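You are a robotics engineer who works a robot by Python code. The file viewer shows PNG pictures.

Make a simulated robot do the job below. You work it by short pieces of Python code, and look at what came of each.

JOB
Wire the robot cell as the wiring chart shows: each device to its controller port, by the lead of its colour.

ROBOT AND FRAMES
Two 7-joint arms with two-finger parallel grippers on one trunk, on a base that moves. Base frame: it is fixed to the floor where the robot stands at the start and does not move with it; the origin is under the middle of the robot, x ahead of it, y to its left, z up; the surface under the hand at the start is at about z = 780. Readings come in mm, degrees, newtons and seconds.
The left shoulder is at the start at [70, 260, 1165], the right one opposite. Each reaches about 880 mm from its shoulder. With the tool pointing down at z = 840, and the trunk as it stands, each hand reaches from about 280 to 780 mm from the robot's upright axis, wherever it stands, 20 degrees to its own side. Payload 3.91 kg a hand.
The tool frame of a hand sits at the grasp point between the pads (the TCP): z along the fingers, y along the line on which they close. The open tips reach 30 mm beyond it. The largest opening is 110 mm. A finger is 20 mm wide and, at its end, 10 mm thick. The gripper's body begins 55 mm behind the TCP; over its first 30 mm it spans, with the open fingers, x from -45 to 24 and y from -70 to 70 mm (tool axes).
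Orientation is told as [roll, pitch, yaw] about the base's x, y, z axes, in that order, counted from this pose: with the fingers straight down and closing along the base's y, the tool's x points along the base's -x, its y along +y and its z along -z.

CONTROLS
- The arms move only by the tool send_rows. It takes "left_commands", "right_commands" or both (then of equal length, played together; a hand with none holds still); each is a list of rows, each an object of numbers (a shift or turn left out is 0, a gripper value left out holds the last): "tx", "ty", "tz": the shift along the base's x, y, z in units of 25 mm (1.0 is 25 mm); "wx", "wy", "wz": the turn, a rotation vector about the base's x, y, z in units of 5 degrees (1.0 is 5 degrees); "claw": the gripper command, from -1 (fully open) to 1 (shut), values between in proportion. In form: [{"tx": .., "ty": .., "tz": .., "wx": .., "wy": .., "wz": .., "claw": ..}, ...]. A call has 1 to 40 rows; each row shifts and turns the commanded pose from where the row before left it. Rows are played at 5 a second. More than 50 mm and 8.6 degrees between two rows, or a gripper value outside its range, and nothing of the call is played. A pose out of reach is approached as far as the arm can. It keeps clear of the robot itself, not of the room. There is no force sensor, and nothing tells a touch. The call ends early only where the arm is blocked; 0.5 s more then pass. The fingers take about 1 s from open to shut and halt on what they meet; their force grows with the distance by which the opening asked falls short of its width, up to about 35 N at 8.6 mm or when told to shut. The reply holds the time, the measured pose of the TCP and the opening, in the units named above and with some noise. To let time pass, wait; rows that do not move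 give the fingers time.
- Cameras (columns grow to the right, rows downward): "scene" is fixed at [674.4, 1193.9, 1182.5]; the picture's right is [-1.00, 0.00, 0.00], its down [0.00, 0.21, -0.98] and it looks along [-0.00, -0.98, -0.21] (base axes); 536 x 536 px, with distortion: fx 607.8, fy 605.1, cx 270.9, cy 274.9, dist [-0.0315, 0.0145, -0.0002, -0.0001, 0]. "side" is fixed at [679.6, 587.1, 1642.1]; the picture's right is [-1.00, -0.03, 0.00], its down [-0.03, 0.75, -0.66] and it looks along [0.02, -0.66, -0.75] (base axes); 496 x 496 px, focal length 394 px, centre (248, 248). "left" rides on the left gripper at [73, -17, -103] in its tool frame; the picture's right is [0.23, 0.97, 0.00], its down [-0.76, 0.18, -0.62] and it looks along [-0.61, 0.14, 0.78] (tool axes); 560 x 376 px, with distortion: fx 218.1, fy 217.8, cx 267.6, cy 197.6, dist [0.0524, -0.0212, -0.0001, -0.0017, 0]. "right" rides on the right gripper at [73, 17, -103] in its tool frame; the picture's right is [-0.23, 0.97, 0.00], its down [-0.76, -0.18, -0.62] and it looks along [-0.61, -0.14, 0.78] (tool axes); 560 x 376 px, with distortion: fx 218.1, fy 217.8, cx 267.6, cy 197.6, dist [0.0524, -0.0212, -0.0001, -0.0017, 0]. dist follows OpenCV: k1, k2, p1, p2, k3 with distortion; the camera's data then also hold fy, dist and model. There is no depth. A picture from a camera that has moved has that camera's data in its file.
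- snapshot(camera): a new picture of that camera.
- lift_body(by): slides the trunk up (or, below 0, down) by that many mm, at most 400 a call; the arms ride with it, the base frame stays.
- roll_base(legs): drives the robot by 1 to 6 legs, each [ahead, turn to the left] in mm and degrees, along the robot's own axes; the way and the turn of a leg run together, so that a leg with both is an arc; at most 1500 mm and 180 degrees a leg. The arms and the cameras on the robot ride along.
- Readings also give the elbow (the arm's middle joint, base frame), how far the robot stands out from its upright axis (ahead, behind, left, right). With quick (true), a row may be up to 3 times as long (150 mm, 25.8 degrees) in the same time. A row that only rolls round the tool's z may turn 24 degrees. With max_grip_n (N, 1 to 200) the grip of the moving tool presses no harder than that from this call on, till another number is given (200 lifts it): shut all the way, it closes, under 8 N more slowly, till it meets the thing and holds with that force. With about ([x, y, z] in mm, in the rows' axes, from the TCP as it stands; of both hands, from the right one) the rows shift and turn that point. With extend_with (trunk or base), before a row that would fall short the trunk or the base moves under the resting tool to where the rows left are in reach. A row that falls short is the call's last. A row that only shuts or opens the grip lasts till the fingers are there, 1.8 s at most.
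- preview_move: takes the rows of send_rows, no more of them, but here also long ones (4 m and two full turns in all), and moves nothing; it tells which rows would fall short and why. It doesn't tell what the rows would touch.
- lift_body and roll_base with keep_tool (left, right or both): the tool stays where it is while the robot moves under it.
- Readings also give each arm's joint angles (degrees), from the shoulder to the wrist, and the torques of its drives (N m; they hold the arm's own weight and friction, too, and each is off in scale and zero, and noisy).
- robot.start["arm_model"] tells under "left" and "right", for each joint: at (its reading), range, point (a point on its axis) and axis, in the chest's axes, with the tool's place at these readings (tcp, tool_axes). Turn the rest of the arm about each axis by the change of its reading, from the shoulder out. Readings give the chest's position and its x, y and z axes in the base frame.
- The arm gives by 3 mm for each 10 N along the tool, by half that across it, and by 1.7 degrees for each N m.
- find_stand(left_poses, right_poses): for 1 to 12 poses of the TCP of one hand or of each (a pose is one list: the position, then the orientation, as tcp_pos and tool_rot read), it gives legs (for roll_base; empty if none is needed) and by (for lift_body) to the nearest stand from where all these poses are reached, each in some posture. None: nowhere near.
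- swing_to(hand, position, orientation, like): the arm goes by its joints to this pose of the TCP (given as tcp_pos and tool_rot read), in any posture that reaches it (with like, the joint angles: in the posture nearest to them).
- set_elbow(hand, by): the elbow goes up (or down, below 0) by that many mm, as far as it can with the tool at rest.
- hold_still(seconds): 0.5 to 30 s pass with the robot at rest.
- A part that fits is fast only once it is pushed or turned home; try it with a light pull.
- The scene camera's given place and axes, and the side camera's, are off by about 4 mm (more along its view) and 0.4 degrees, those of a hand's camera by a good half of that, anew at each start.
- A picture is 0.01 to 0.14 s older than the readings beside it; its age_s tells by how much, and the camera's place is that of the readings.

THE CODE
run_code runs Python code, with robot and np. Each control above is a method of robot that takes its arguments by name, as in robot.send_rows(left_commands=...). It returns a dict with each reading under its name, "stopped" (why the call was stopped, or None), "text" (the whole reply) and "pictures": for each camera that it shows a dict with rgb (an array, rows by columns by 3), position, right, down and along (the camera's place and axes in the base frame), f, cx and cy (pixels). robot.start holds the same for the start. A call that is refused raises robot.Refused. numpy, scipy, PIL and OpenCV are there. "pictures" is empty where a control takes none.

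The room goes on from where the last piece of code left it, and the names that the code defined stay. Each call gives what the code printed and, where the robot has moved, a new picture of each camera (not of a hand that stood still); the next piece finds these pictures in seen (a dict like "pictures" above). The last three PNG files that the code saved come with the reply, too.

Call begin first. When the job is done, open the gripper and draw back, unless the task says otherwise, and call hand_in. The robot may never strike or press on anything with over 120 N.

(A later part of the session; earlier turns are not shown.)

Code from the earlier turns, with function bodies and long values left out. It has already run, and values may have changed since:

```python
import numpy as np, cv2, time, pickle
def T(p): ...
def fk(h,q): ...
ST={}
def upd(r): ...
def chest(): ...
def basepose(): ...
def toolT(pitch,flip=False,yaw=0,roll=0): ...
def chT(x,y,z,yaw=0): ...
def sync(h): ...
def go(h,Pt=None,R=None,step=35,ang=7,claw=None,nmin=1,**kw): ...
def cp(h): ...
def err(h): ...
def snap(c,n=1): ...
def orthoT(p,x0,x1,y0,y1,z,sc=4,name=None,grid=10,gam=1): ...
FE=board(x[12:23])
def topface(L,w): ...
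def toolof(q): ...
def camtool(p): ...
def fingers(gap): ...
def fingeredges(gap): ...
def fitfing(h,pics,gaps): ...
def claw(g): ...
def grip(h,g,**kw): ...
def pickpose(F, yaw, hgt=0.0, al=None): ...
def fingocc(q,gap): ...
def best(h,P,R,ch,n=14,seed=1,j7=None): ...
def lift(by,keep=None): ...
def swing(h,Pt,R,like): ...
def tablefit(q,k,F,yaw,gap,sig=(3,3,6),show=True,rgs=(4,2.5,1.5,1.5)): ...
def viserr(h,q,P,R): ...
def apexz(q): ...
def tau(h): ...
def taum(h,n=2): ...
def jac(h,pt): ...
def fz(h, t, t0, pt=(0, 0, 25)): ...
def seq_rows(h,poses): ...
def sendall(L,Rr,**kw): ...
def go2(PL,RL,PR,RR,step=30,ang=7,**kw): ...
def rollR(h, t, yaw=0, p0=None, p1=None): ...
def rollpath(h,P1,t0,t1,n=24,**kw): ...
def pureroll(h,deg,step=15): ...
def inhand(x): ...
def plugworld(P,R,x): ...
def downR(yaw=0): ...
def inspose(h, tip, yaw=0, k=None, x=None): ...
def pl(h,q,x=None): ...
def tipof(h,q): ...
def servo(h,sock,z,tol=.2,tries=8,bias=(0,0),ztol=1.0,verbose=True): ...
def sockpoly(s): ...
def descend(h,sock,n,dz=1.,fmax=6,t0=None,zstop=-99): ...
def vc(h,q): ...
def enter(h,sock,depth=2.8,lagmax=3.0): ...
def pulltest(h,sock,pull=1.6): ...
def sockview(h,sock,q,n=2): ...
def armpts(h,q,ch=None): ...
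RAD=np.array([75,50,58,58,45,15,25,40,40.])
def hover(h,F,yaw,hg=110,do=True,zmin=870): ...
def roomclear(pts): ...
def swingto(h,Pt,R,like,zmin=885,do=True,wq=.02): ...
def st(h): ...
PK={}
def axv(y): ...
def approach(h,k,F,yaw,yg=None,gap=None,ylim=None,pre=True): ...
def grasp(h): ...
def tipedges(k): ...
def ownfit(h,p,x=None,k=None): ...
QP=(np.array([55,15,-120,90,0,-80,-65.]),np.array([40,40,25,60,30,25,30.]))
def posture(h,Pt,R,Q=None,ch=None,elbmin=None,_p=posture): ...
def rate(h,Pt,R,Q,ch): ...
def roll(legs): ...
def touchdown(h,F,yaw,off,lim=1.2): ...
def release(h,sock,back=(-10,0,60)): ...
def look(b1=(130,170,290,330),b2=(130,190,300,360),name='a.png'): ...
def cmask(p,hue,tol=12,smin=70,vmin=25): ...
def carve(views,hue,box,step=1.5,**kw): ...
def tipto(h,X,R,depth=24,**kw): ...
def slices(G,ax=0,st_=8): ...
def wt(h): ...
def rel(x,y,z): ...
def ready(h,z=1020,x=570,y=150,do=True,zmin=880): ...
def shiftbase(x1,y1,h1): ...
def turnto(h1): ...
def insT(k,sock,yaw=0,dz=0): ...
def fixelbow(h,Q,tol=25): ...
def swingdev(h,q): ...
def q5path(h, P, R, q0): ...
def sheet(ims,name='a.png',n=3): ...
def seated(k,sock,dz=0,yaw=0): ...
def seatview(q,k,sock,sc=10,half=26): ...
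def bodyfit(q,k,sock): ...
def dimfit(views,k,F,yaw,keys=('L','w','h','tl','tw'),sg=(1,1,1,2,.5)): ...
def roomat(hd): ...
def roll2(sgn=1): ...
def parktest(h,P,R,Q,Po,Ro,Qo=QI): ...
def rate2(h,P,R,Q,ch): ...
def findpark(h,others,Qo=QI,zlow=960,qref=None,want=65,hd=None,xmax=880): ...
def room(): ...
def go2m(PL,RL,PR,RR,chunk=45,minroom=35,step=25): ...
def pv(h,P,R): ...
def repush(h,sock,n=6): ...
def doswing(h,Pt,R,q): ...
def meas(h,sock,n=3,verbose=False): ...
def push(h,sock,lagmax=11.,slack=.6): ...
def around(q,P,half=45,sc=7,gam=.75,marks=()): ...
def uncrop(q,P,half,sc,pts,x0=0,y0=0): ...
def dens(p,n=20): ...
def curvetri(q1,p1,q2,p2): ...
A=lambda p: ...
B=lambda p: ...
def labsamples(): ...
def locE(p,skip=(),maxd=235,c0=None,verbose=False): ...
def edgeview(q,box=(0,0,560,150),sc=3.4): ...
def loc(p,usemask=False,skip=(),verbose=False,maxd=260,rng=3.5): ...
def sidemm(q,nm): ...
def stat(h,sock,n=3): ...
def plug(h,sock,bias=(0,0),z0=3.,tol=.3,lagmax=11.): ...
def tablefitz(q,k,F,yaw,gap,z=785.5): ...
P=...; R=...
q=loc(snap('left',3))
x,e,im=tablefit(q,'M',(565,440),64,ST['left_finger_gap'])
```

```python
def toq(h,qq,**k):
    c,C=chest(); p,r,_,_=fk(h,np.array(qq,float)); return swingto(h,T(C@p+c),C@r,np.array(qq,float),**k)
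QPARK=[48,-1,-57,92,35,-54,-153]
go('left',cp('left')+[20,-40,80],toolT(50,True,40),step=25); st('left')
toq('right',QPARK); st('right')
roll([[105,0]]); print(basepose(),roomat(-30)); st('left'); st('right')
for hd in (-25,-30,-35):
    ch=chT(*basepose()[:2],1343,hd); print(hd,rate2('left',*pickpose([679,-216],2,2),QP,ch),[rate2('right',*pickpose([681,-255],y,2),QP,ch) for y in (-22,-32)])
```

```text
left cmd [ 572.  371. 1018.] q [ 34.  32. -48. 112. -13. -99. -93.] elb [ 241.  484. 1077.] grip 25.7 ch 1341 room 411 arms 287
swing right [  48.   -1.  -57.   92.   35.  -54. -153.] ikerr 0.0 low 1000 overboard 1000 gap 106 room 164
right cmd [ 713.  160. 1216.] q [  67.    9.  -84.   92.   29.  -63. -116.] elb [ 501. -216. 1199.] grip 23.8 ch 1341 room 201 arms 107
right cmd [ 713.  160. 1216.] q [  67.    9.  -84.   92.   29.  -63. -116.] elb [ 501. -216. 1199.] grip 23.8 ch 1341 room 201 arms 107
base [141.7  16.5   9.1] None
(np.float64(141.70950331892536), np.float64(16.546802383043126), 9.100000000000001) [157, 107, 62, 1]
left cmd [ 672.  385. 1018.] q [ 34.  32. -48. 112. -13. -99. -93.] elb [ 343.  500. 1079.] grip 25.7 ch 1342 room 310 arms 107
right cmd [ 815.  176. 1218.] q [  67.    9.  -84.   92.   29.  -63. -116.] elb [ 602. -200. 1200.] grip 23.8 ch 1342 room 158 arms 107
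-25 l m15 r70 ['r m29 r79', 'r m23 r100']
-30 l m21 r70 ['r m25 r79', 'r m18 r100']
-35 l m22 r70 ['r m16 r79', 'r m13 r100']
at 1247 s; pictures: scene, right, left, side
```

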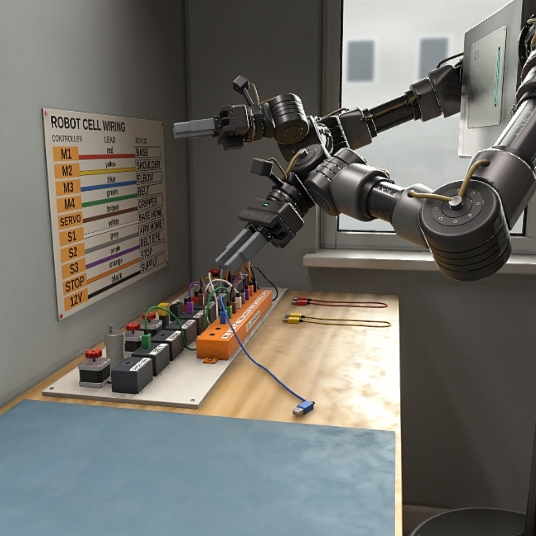

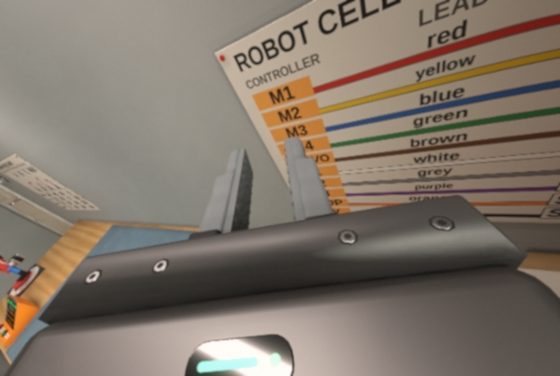

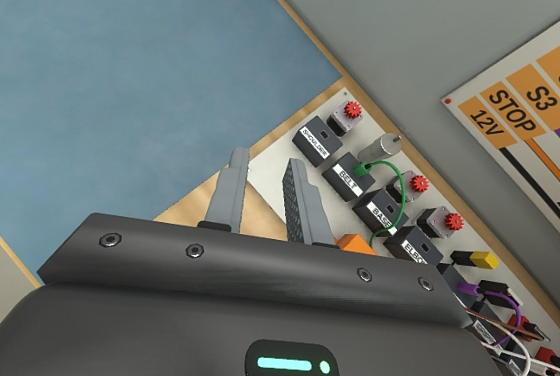

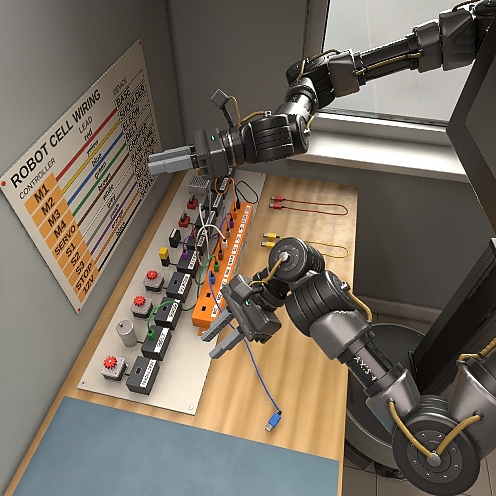

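```python
upd(robot.set_elbow(hand='right',by=-100.)); st('right'); r_=roomat(-29); print(r_)
if min(r_)>45:
    turnto(-29); st('left'); st('right'); print(hover('left',[679,-216],2,110,do=False,zmin=845))
```

```text
right cmd [ 815.  176. 1218.] q [  48.   -1.  -57.   92.   34.  -54. -152.] elb [ 534. -146. 1102.] grip 23.8 ch 1342 room 159 arms 106
[158, 138, 143, 88]
base [140.7  18.7 -28.6] None
[140.7  18.7 -28.6]
left cmd [ 785.  -18. 1017.] q [ 34.  32. -48. 112. -13. -99. -93.] elb [ 595.  277. 1078.] grip 25.7 ch 1342 room 194 arms 105
right cmd [ 770. -269. 1217.] q [  48.   -1.  -57.   92.   34.  -54. -152.] elb [ 349. -353. 1102.] grip 23.8 ch 1342 room 94 arms 105
swing left [  51.    2.  -98.   80.    7. -103.  -71.] ikerr 0.0 low 882 overboard 909 gap 25 room 91
True
at 1250 s; pictures: scene, right, left, side
```

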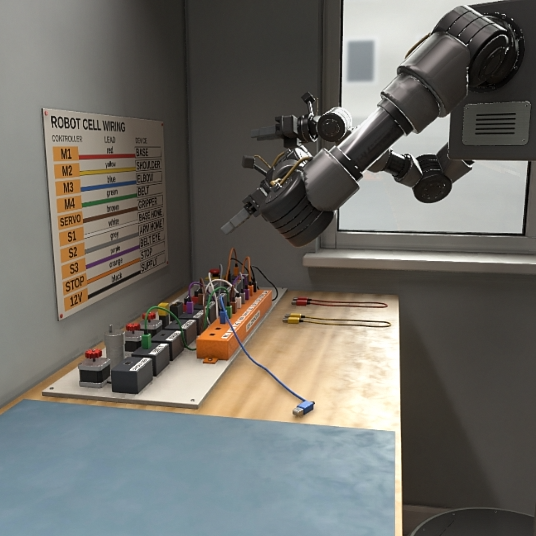

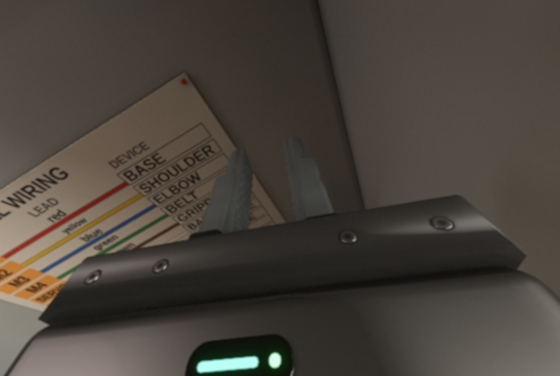

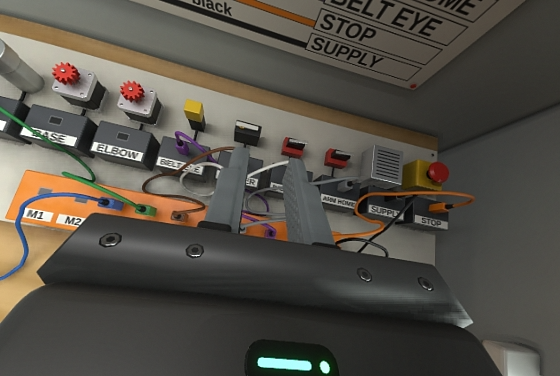

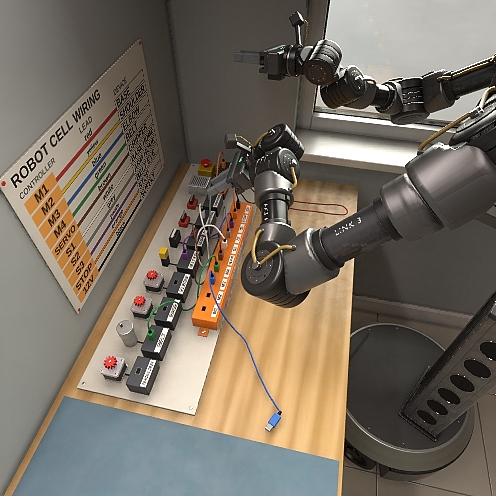

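```python
go('left',[680,-110,985],toolT(50,True,0),step=25); st('left')
hover('left',[679,-216],2,110,zmin=845); st('left')
ims=approach('left','M',(678,-216),1,gap=24); sheet(ims); print(PK['left'])
```

```text
left cmd [ 680. -110.  985.] q [  40.   20.  -67.  109.  -18. -110.  -74.] elb [ 594.  189. 1070.] grip 25.7 ch 1341 room 227 arms 23
swing left [  51.    2.  -98.   80.    7. -104.  -71.] ikerr 0.0 low 882 overboard 999 gap 13 room 91
left cmd [ 644. -217.  914.] q [  50.    2.  -94.   80.   -2. -103.  -65.] elb [ 578.   63. 1098.] grip 25.7 ch 1342 room 91 arms 41
left cmd [ 644. -217.  914.] q [  50.    2.  -94.   80.   -2. -103.  -65.] elb [ 578.   63. 1098.] grip 25.7 ch 1342 room 91 arms 41
 fit 45 [ 675.94 -214.89    3.  ] 0.38 ng 3 viserr [ 1.82  0.27 -2.35]
 fit 20 [ 675.49 -215.01    3.54] 0.45 ng 1 viserr [ 1.12 -0.04 -2.85]
left cmd [ 643. -216.  824.] q [  46.   -3. -102.   62.   -0.  -92.  -58.] elb [ 540.   43. 1076.] grip 24.0 ch 1342 room 70 arms 118
{'k': 'M', 'Fg': array([ 675.49, -215.01]), 'y': np.float64(3.535758294596172), 'off': array([2.61, 0.25, 0.  ]), 'F': array([ 675.49, -215.01]), 'yaw': np.float64(3.535758294596172)}
at 1257 s; pictures: scene, left, side, a.png
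```

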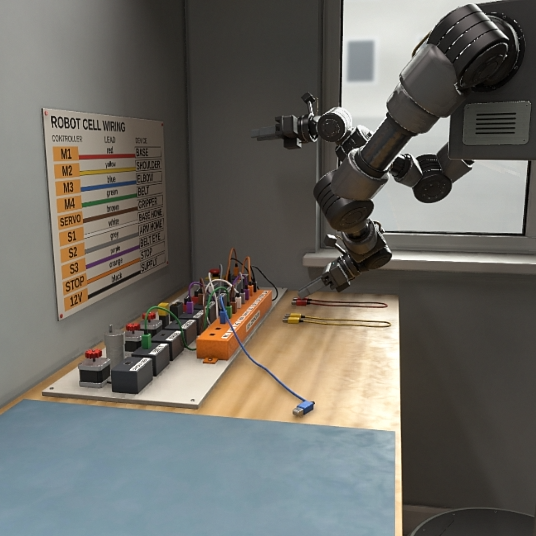

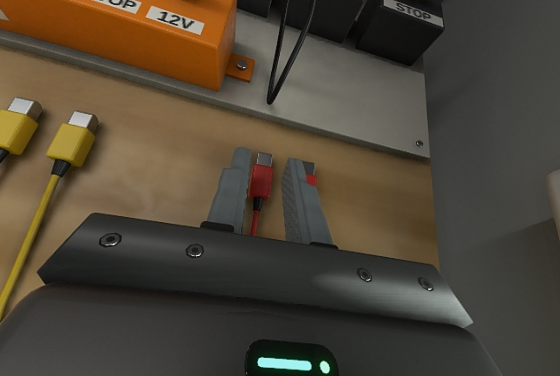

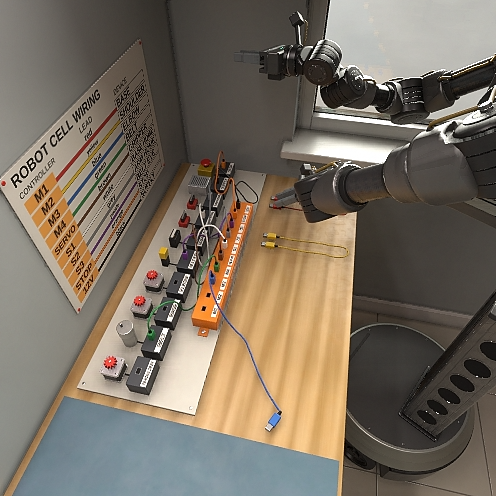

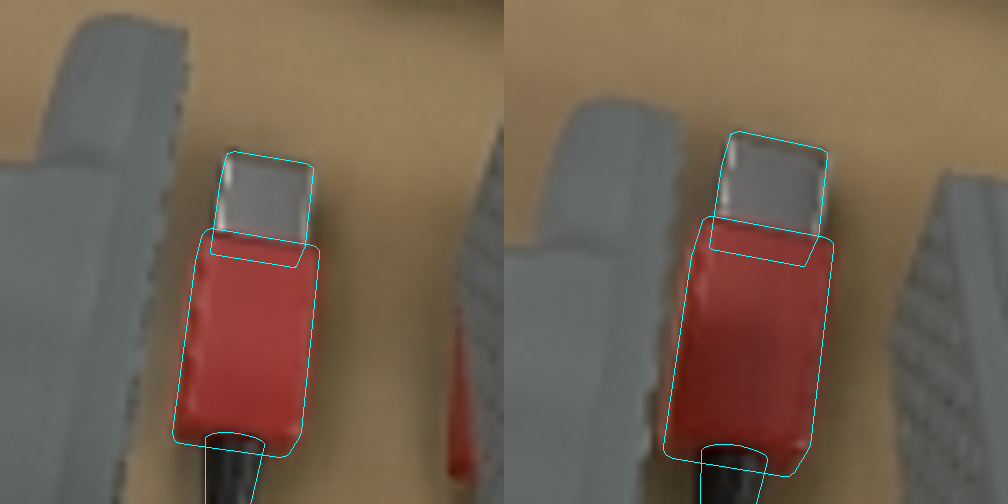

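```python
ims=grasp('left'); sheet(ims,'b.png'); st('left')
if 14.2<ST['left_finger_gap']<15.5:
    go('left',cp('left')+[0,0,60],step=15)
    go('left',[660,-130,895],toolT(43,True,-8),step=20); st('left')
    go('left',[670,-30,895],toolT(44,True,-15),step=20); st('left')
    q=loc(snap('left',3)); print(q['ng'])
    sheet([np.array(orthoT(q,560,760,-330,-110,786,sc=4,gam=.8))])
```

```text
touch [(2.4, -0.3), (1.8, -0.7), (1.2, 0.4), (0.6, 3.3)]
 apex [ 664.23 -217.74  781.88] [ 663.55 -217.56  783.52] 0 grip 14.8
 inhand [13.36  3.35 -0.02] [ 0.19 -0.31 -0.06  0.05] [13.31  3.35  0.19] [ 0.31 -0.1  -0.04  0.04]
left cmd [ 643. -217.  826.] q [  46.   -3. -101.   61.   -1.  -92.  -58.] elb [ 540.   42. 1077.] grip 14.8 ch 1342 room 69 arms 116
left cmd [ 660. -130.  895.] q [ 39.  20. -77. 100. -10. -93. -77.] elb [ 584.  192. 1063.] grip 14.8 ch 1342 room 180 arms 74
left cmd [670. -30. 895.] q [ 42.  38. -85. 114. -12. -85. -72.] elb [ 616.  295. 1106.] grip 14.8 ch 1342 room 284 arms 161
7
at 1270 s; pictures: scene, left, side, b.png, a.png
```

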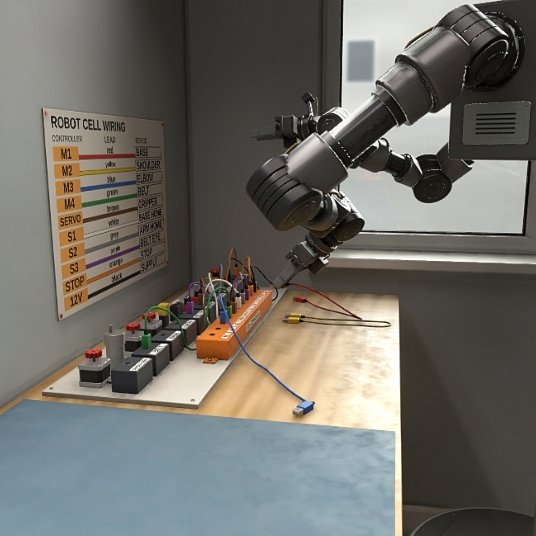

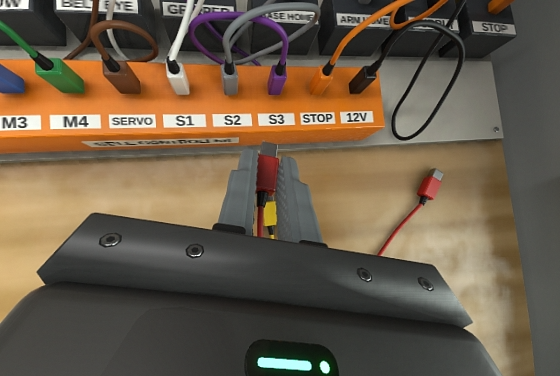

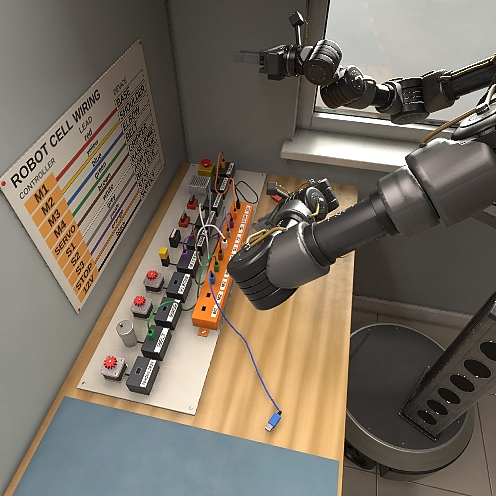

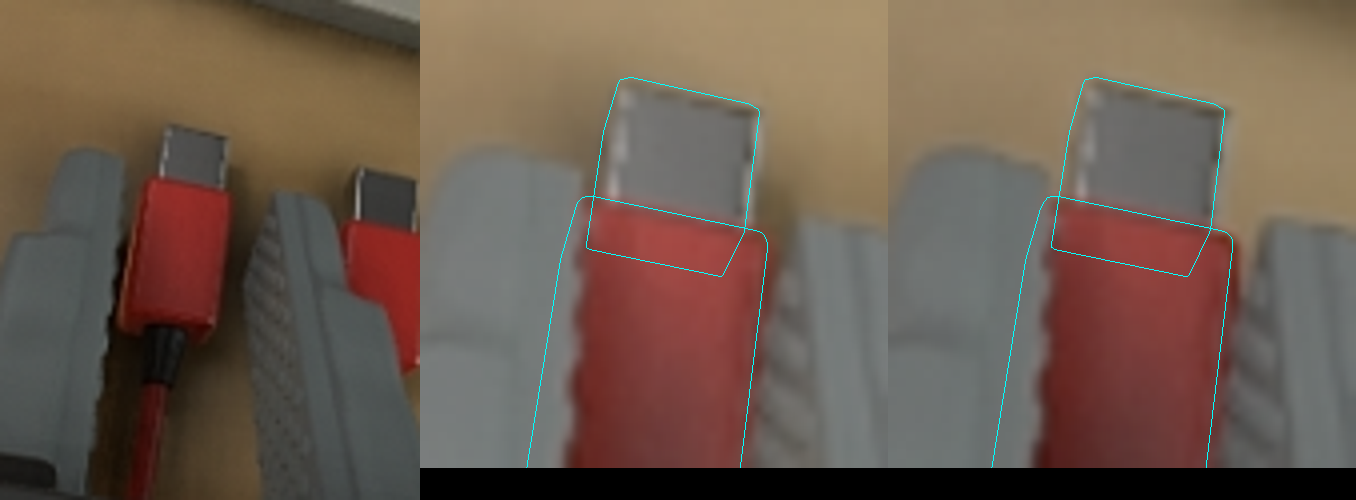

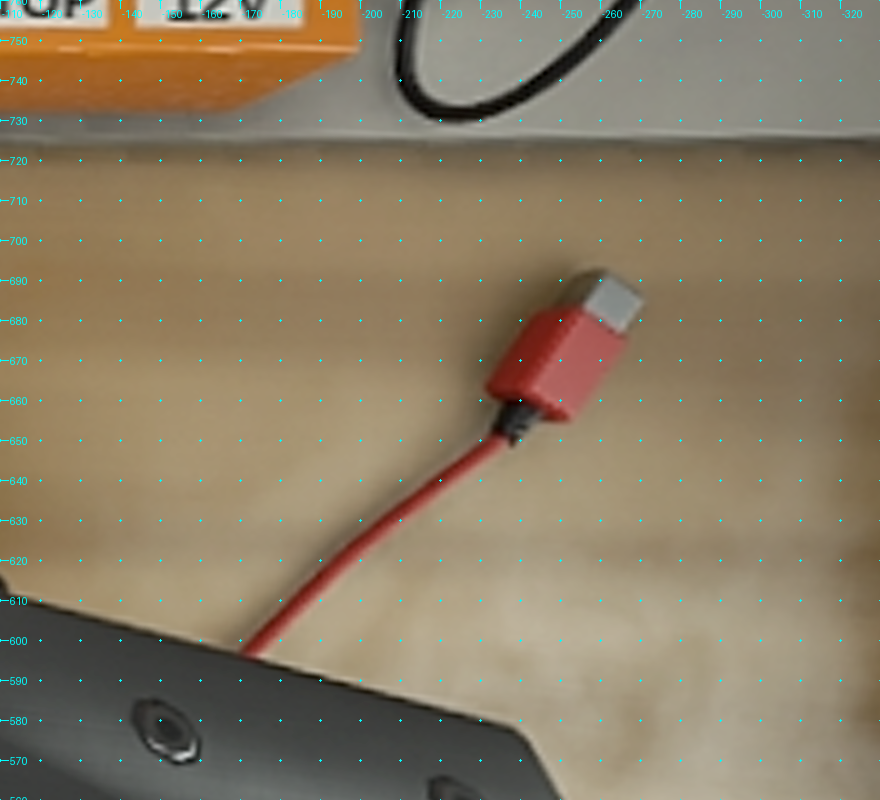

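```python
x,e,im=tablefit(q,'M',(680,-256),-32,ST['left_finger_gap'],sig=(4,4,8)); print(x,e); FB=x.copy(); sheet([im])
O=armpts('left',ST['left_joint angles'])
for y in (-22,-28,-33):
    Fg=x[:2]-13*axv(x[2])+13*axv(y)
    for hg in (110,2):
        P,R=pickpose(Fg,y,hg); qq,ee,el=posture('right',P,R); A_=armpts('right',qq)
        print(y,hg,qq.round(),round(ee,1),el.round(),'room %.0f'%roomclear(A_),'arms %.0f'%(np.linalg.norm(A_[:,None]-O[None],axis=2)-RAD[:,None]-RAD[None]).min())
print(hover('right',FB[:2],-22,110,do=False,zmin=845))
```

```text
[ 679.38 -257.38  -35.47] 0.3610050012665605
-22 110 [  34.    6.  -81.   85.   48.  -61. -150.] 0.0 [ 263. -350. 1028.] room 80 arms 16
-22 2 [  40.    4. -102.   65.   32.  -54. -110.] 0.0 [ 293. -351. 1049.] room 80 arms 55
-28 110 [  40.    4.  -92.   81.   56.  -69. -142.] 0.0 [ 296. -350. 1050.] room 97 arms 11
-28 2 [  56.   -3. -124.   65.   -1.  -67.  -56.] 0.0 [ 365. -347. 1117.] room 91 arms 37
-33 110 [  46.    2. -101.   79.   56.  -77. -131.] 0.0 [ 323. -351. 1073.] room 96 arms 8
-33 2 [  52.   -3. -118.   62.    3.  -70.  -62.] 0.0 [ 355. -336. 1100.] room 101 arms 22
swing right [  33.    6.  -80.   86.   48.  -61. -151.] ikerr 0.0 low 882 overboard 980 gap 19 room 78
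True
at 1270 s; pictures: a.png
```

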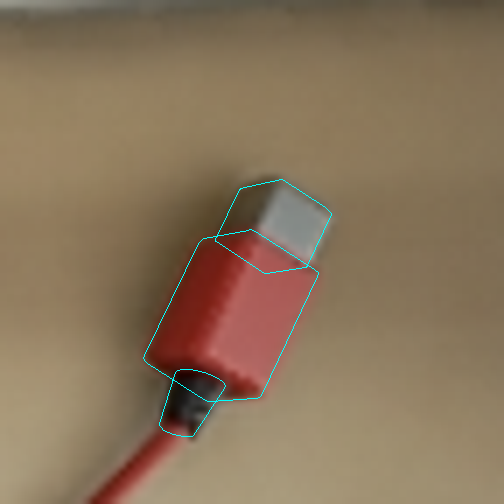

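```python
hover('right',FB[:2],-22,110,zmin=845); st('right')
if room()<40: raise RuntimeError('room')
ims=approach('right','M',FB[:2],FB[2],ylim=(-24,0)); ims+=approach('right','M',PK['right']['F'],PK['right']['yaw'],ylim=(-31,0),pre=False); sheet(ims); print(PK['right'])
```

```text
swing right [  33.    6.  -80.   86.   48.  -61. -151.] ikerr 0.0 low 882 overboard 980 gap 19 room 78
right cmd [ 647. -244.  914.] q [  33.    6.  -81.   86.   48.  -61. -151.] elb [ 261. -350. 1028.] grip 23.8 ch 1342 room 79 arms 18
right cmd [ 647. -244.  914.] q [  33.    6.  -81.   86.   48.  -61. -151.] elb [ 261. -350. 1028.] grip 23.8 ch 1342 room 79 arms 18
 fit 45 [ 680.08 -256.2   -34.77] 0.38 ng 3 viserr [ 1.42  0.9  -2.82]
 fit 20 [ 679.38 -256.49  -35.05] 0.38 ng 1 viserr [ 0.06 -0.26 -3.19]
right cmd [ 651. -239.  824.] q [  29.    1.  -80.   66.   42.  -47. -139.] elb [ 256. -308. 1013.] grip 28.8 ch 1342 room 81 arms 43
 fit 20 [ 679.23 -256.8   -35.33] 0.35 ng 1 viserr [ 1.75  0.68 -2.72]
right cmd [ 650. -238.  824.] q [  29.   -3.  -81.   61.   49.  -50. -140.] elb [ 266. -283. 1015.] grip 25.9 ch 1342 room 96 arms 25
{'k': 'M', 'Fg': array([ 679.77, -255.98]), 'y': -31.0, 'off': array([1.23, 0.48, 0.  ]), 'F': array([ 679.23, -256.8 ]), 'yaw': np.float64(-35.3320915288871)}
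at 1278 s; pictures: scene, right, side, a.png
```

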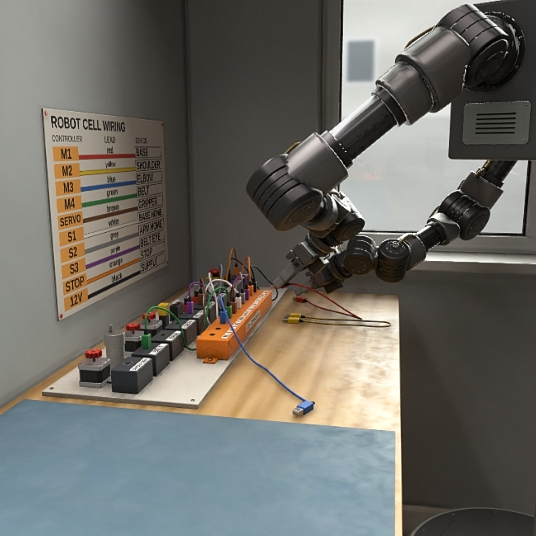

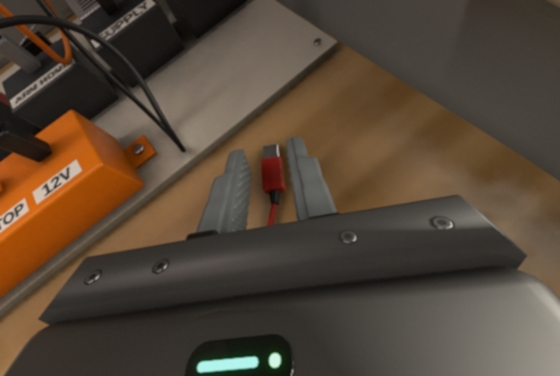

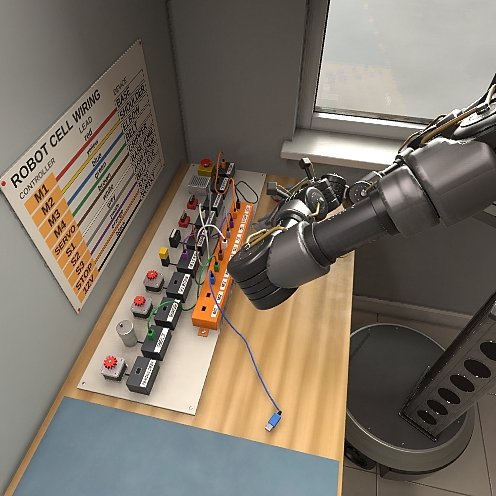

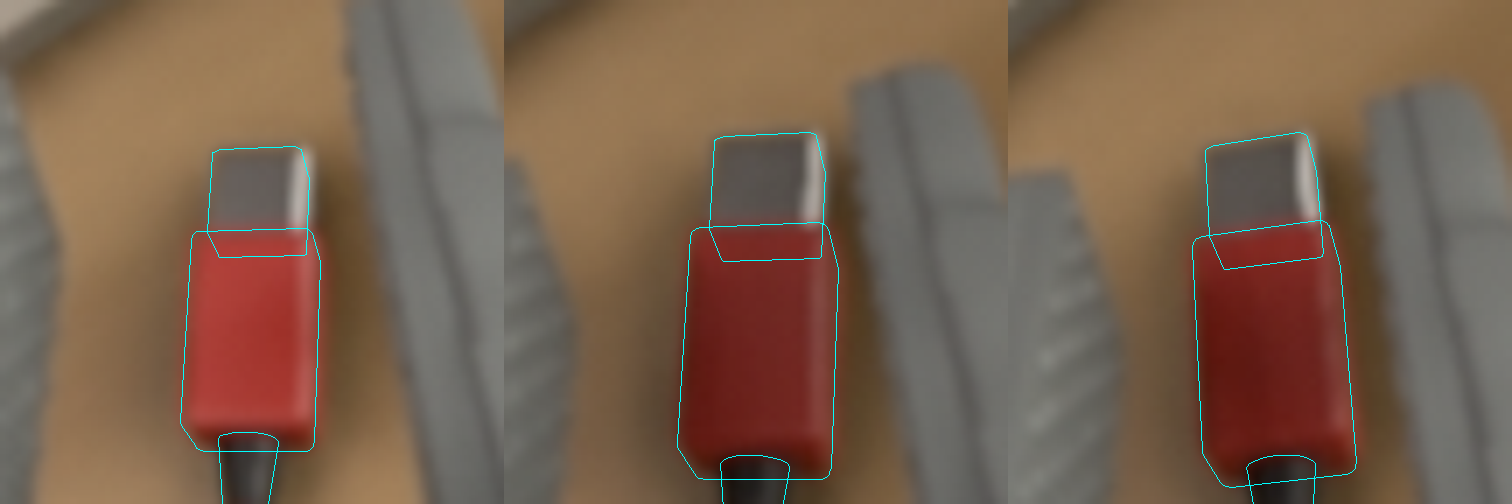

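```python
ims=grasp('right'); sheet(ims,'b.png'); st('right')
if 14.2<ST['right_finger_gap']<15.5:
    go2m([668,-12,935],None,cp('right')+[0,5,60],toolT(42,True,-28),minroom=35)
    go2m([650,20,1035],toolT(44,True,-12),[635,-220,1025],toolT(44,True,-20),minroom=35)
    st('left');st('right')
    look((230,180,420,350),(240,150,400,330))
```

```text
touch [(1.2, 0.5), (0.6, 0.5), (-0.0, 1.8), (-0.6, 2.5)]
 apex [ 665.95 -248.52  781.49] [ 666.5  -246.72  782.08] 0 grip 14.9
 inhand [15.27  3.35  0.06] [-0.14 -0.06 -0.29  0.26] [15.2   3.35  0.7 ] [ 0.76 -0.69 -0.33  0.38]
right cmd [ 651. -237.  825.] q [  29.   -4.  -81.   60.   49.  -50. -139.] elb [ 268. -281. 1016.] grip 14.9 ch 1342 room 97 arms 22
room [89, 88]
room [88, 92, 87, 80]
left cmd [ 650.   20. 1035.] q [  27.   41.  -58.  139.    6. -107. -108.] elb [ 573.  341. 1079.] grip 14.8 ch 1342 room 328 arms 48
right cmd [ 635. -220. 1025.] q [  41.    5.  -71.  104.   33.  -92. -148.] elb [ 300. -367. 1061.] grip 14.9 ch 1342 room 80 arms 48
at 1296 s; pictures: scene, right, left, side, b.png, a.png
```

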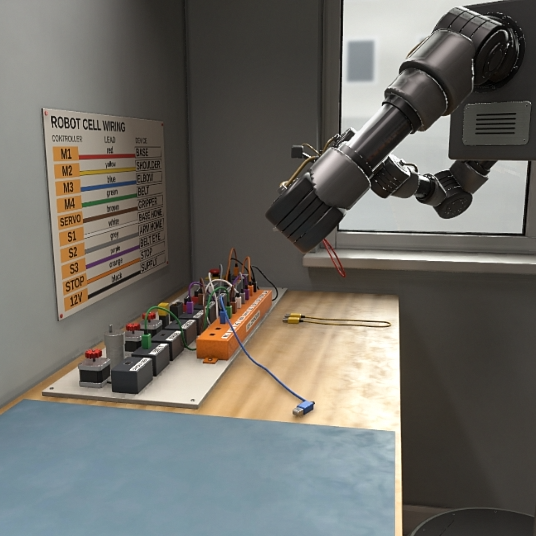

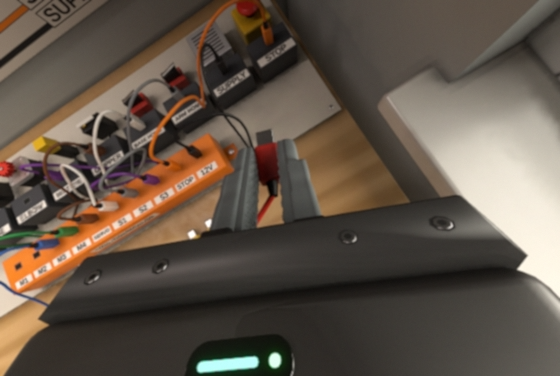

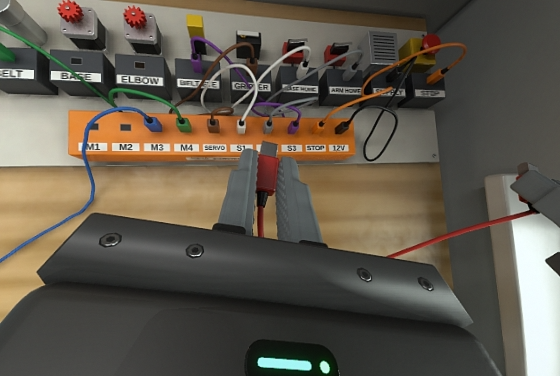

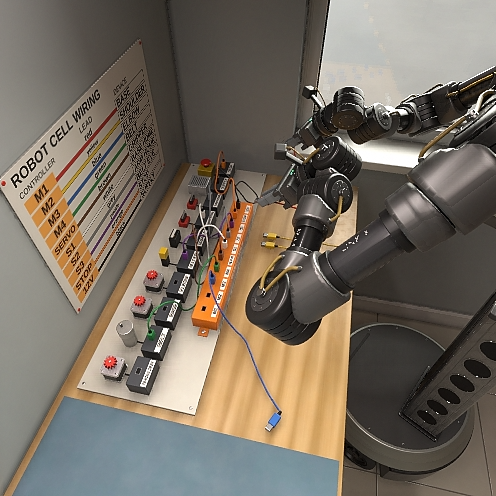

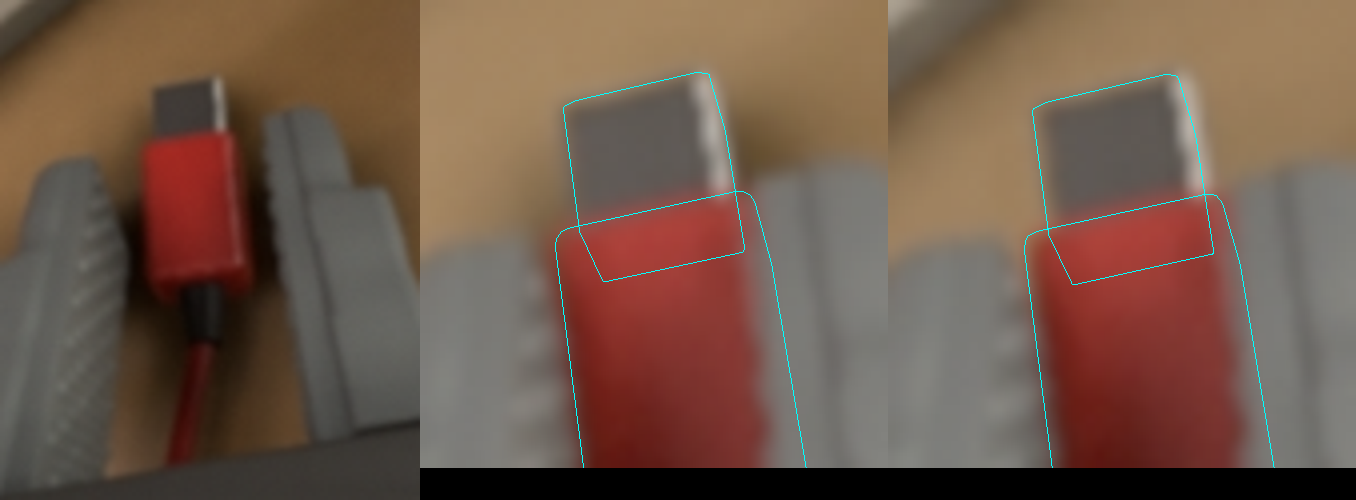

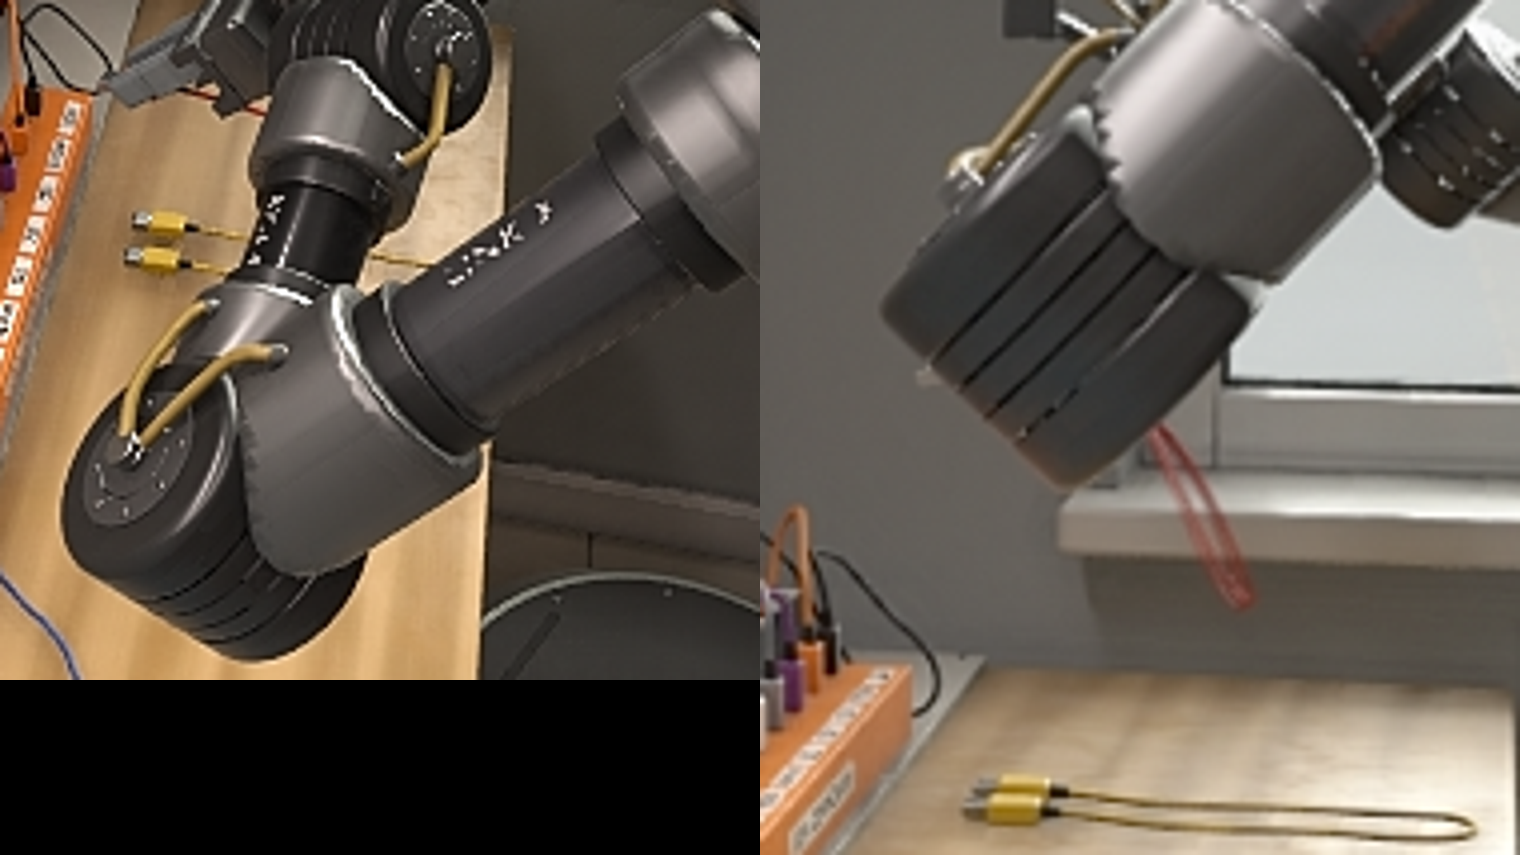

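```python
print(roomat(0)); turnto(-5); st('left'); st('right')
go2m([670,215,1045],toolT(42,True,0),[690,-25,1045],toolT(42,True,0)); st('left'); st('right')
turnto(16); st('left'); st('right')
```

```text
[77, 109, 128, 154]
base [142.8  25.   -5.4] None
[142.8  25.   -5.4]
left cmd [ 610.  224. 1036.] q [  27.   41.  -58.  139.    6. -107. -109.] elb [ 411.  486. 1078.] grip 14.8 ch 1342 room 370 arms 49
right cmd [ 690.   -4. 1024.] q [  41.    5.  -71.  104.   32.  -92. -148.] elb [ 441. -272. 1061.] grip 14.9 ch 1342 room 140 arms 49
room [142, 146]
left cmd [ 670.  215. 1045.] q [  23.   32.  -45.  131.   32.  -99. -155.] elb [ 403.  442. 1045.] grip 14.8 ch 1342 room 310 arms 51
right cmd [ 690.  -25. 1045.] q [  43.    7.  -70.  106.   32.  -98. -146.] elb [ 453. -283. 1074.] grip 14.9 ch 1342 room 146 arms 51
base [140.2  20.3  16.4] None
[140.2  20.3  16.4]
left cmd [ 564.  394. 1044.] q [  23.   32.  -45.  131.   32.  -99. -155.] elb [ 231.  507. 1044.] grip 14.8 ch 1342 room 419 arms 51
right cmd [ 668.  178. 1044.] q [  43.    7.  -70.  107.   32.  -98. -146.] elb [ 543. -149. 1073.] grip 14.9 ch 1342 room 231 arms 51
at 1302 s; pictures: scene, right, left, side
```

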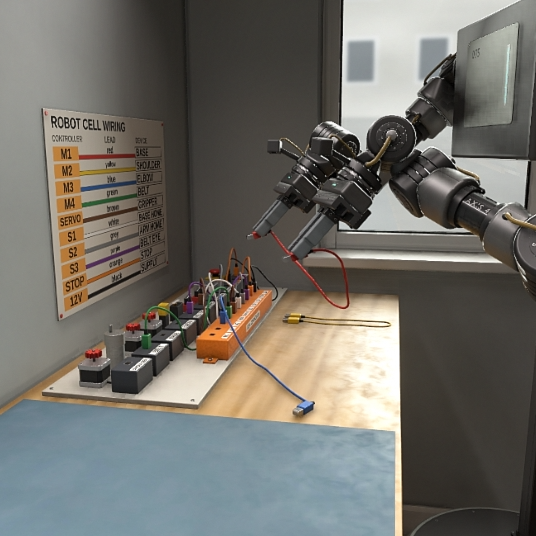

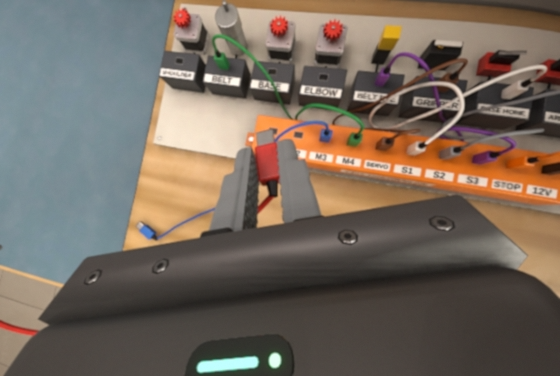

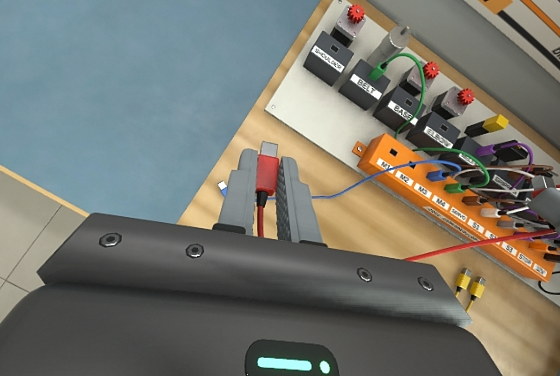

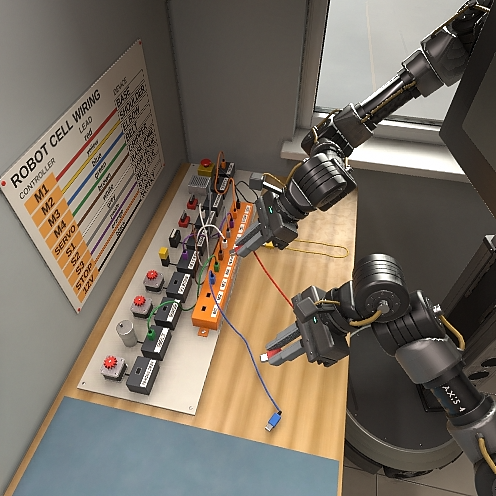

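```python
go2m(rel(560,128,1055),toolT(42,True,16),rel(560,-128,1055),toolT(42,True,16)); st('left'); st('right')
roll2(); upd(robot.hold_still(seconds=1))
look((190,190,370,370),(200,160,380,340))
```

```text
room [204, 179, 157]
left cmd [ 641.  301. 1055.] q [  33.   18.  -51.  118.   25. -100. -152.] elb [ 319.  440. 1043.] grip 14.8 ch 1341 room 340 arms 68
right cmd [ 714.   56. 1055.] q [  37.   19.  -57.  117.   35. -100. -156.] elb [ 532. -239. 1057.] grip 14.9 ch 1341 room 157 arms 68
right cmd [ 714.   56. 1055.] q [  45.   22.  -71.  117.   53. -102.  -71.] elb [ 564. -245. 1090.] grip 14.9 ch 1341 room 145 arms 140
right cmd [ 714.   56. 1055.] q [  32.   16.  -47.  118.   18. -100.   31.] elb [ 508. -228. 1036.] grip 14.9 ch 1341 room 148 arms 68
left cmd [ 641.  301. 1055.] q [ 30.  15. -44. 119.  15. -99.  31.] elb [ 309.  424. 1029.] grip 14.8 ch 1341 room 341 arms 68
at 1313 s; pictures: scene, right, left, side, a.png
```

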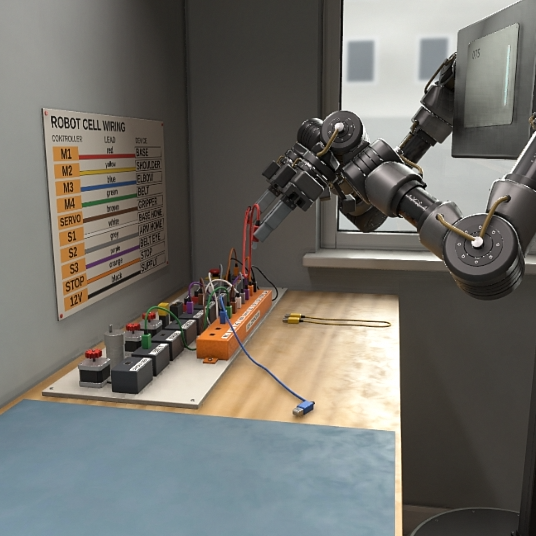

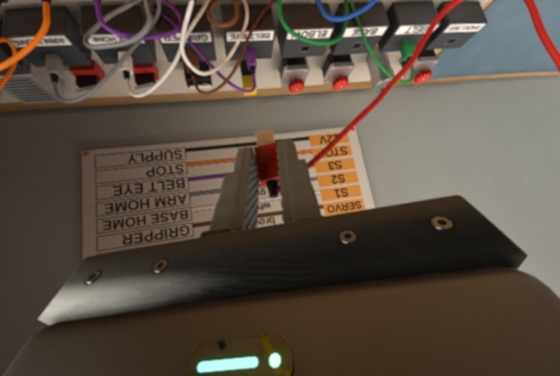

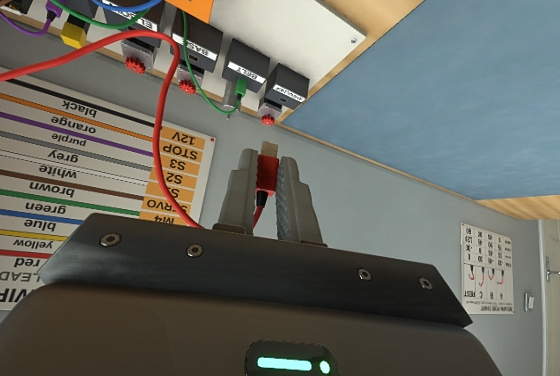

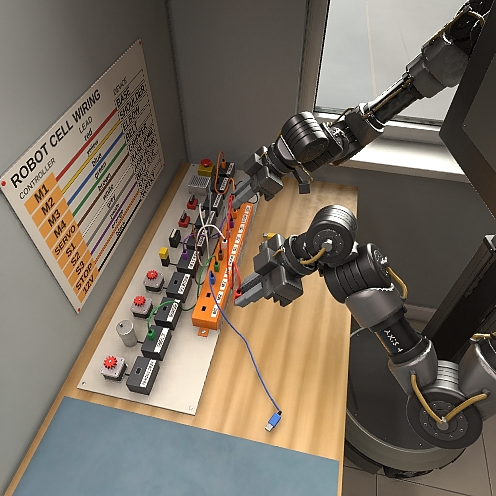

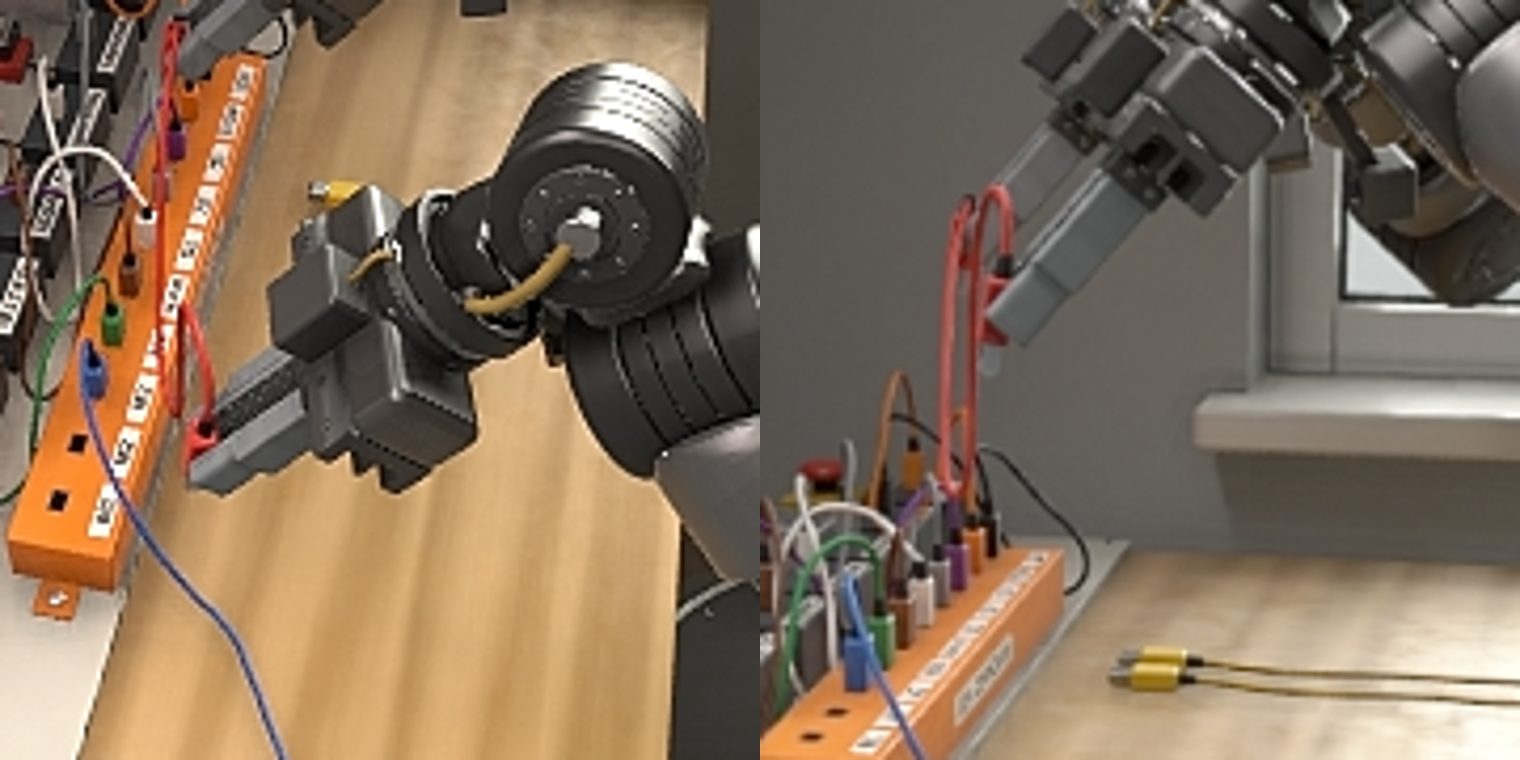

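```python
PR_,RR_=inspose('right',FE['M1']+[0,0,185]); PL_,RL_=inspose('left',[770,480,829+200],yaw=15)
go2m(PL_,RL_,PR_,RR_); lift(-38); st('left'); st('right')
PR_,RR_=inspose('right',FE['M1']+[8,0,70]); PL_,RL_=inspose('left',[785,490,829+150],yaw=15)
go2m(PL_,RL_,PR_,RR_); st('left'); st('right'); d,rot,q=meas('right','M1'); print(d,rot,q['ng'])
look((120,250,300,430),(120,240,300,420))
```

```text
room [181, 218, 248, 241, 236]
left cmd [ 749.  478. 1037.] q [ 41.  -0.  -1.  86.  14. -93. -14.] elb [ 396.  364. 1038.] grip 14.8 ch 1305 room 236 arms 58
right cmd [ 749.  223. 1024.] q [  50.   -9.  -54.   77.   19. -102.   48.] elb [ 541.  -47. 1079.] grip 14.9 ch 1305 room 235 arms 58
room [232, 229]
left cmd [ 764.  484. 1024.] q [ 42.  -0.  -1.  80.  14. -90. -14.] elb [ 404.  365. 1045.] grip 14.8 ch 1305 room 220 arms 84
right cmd [756. 223. 946.] q [ 45.  -9. -55.  68.  19. -90.  49.] elb [ 521.  -51. 1054.] grip 14.9 ch 1305 room 229 arms 84
[ 4.41 -1.19 70.18] [-0.08 -0.04 -0.05] 5
at 1323 s; pictures: scene, right, left, side, a.png
```

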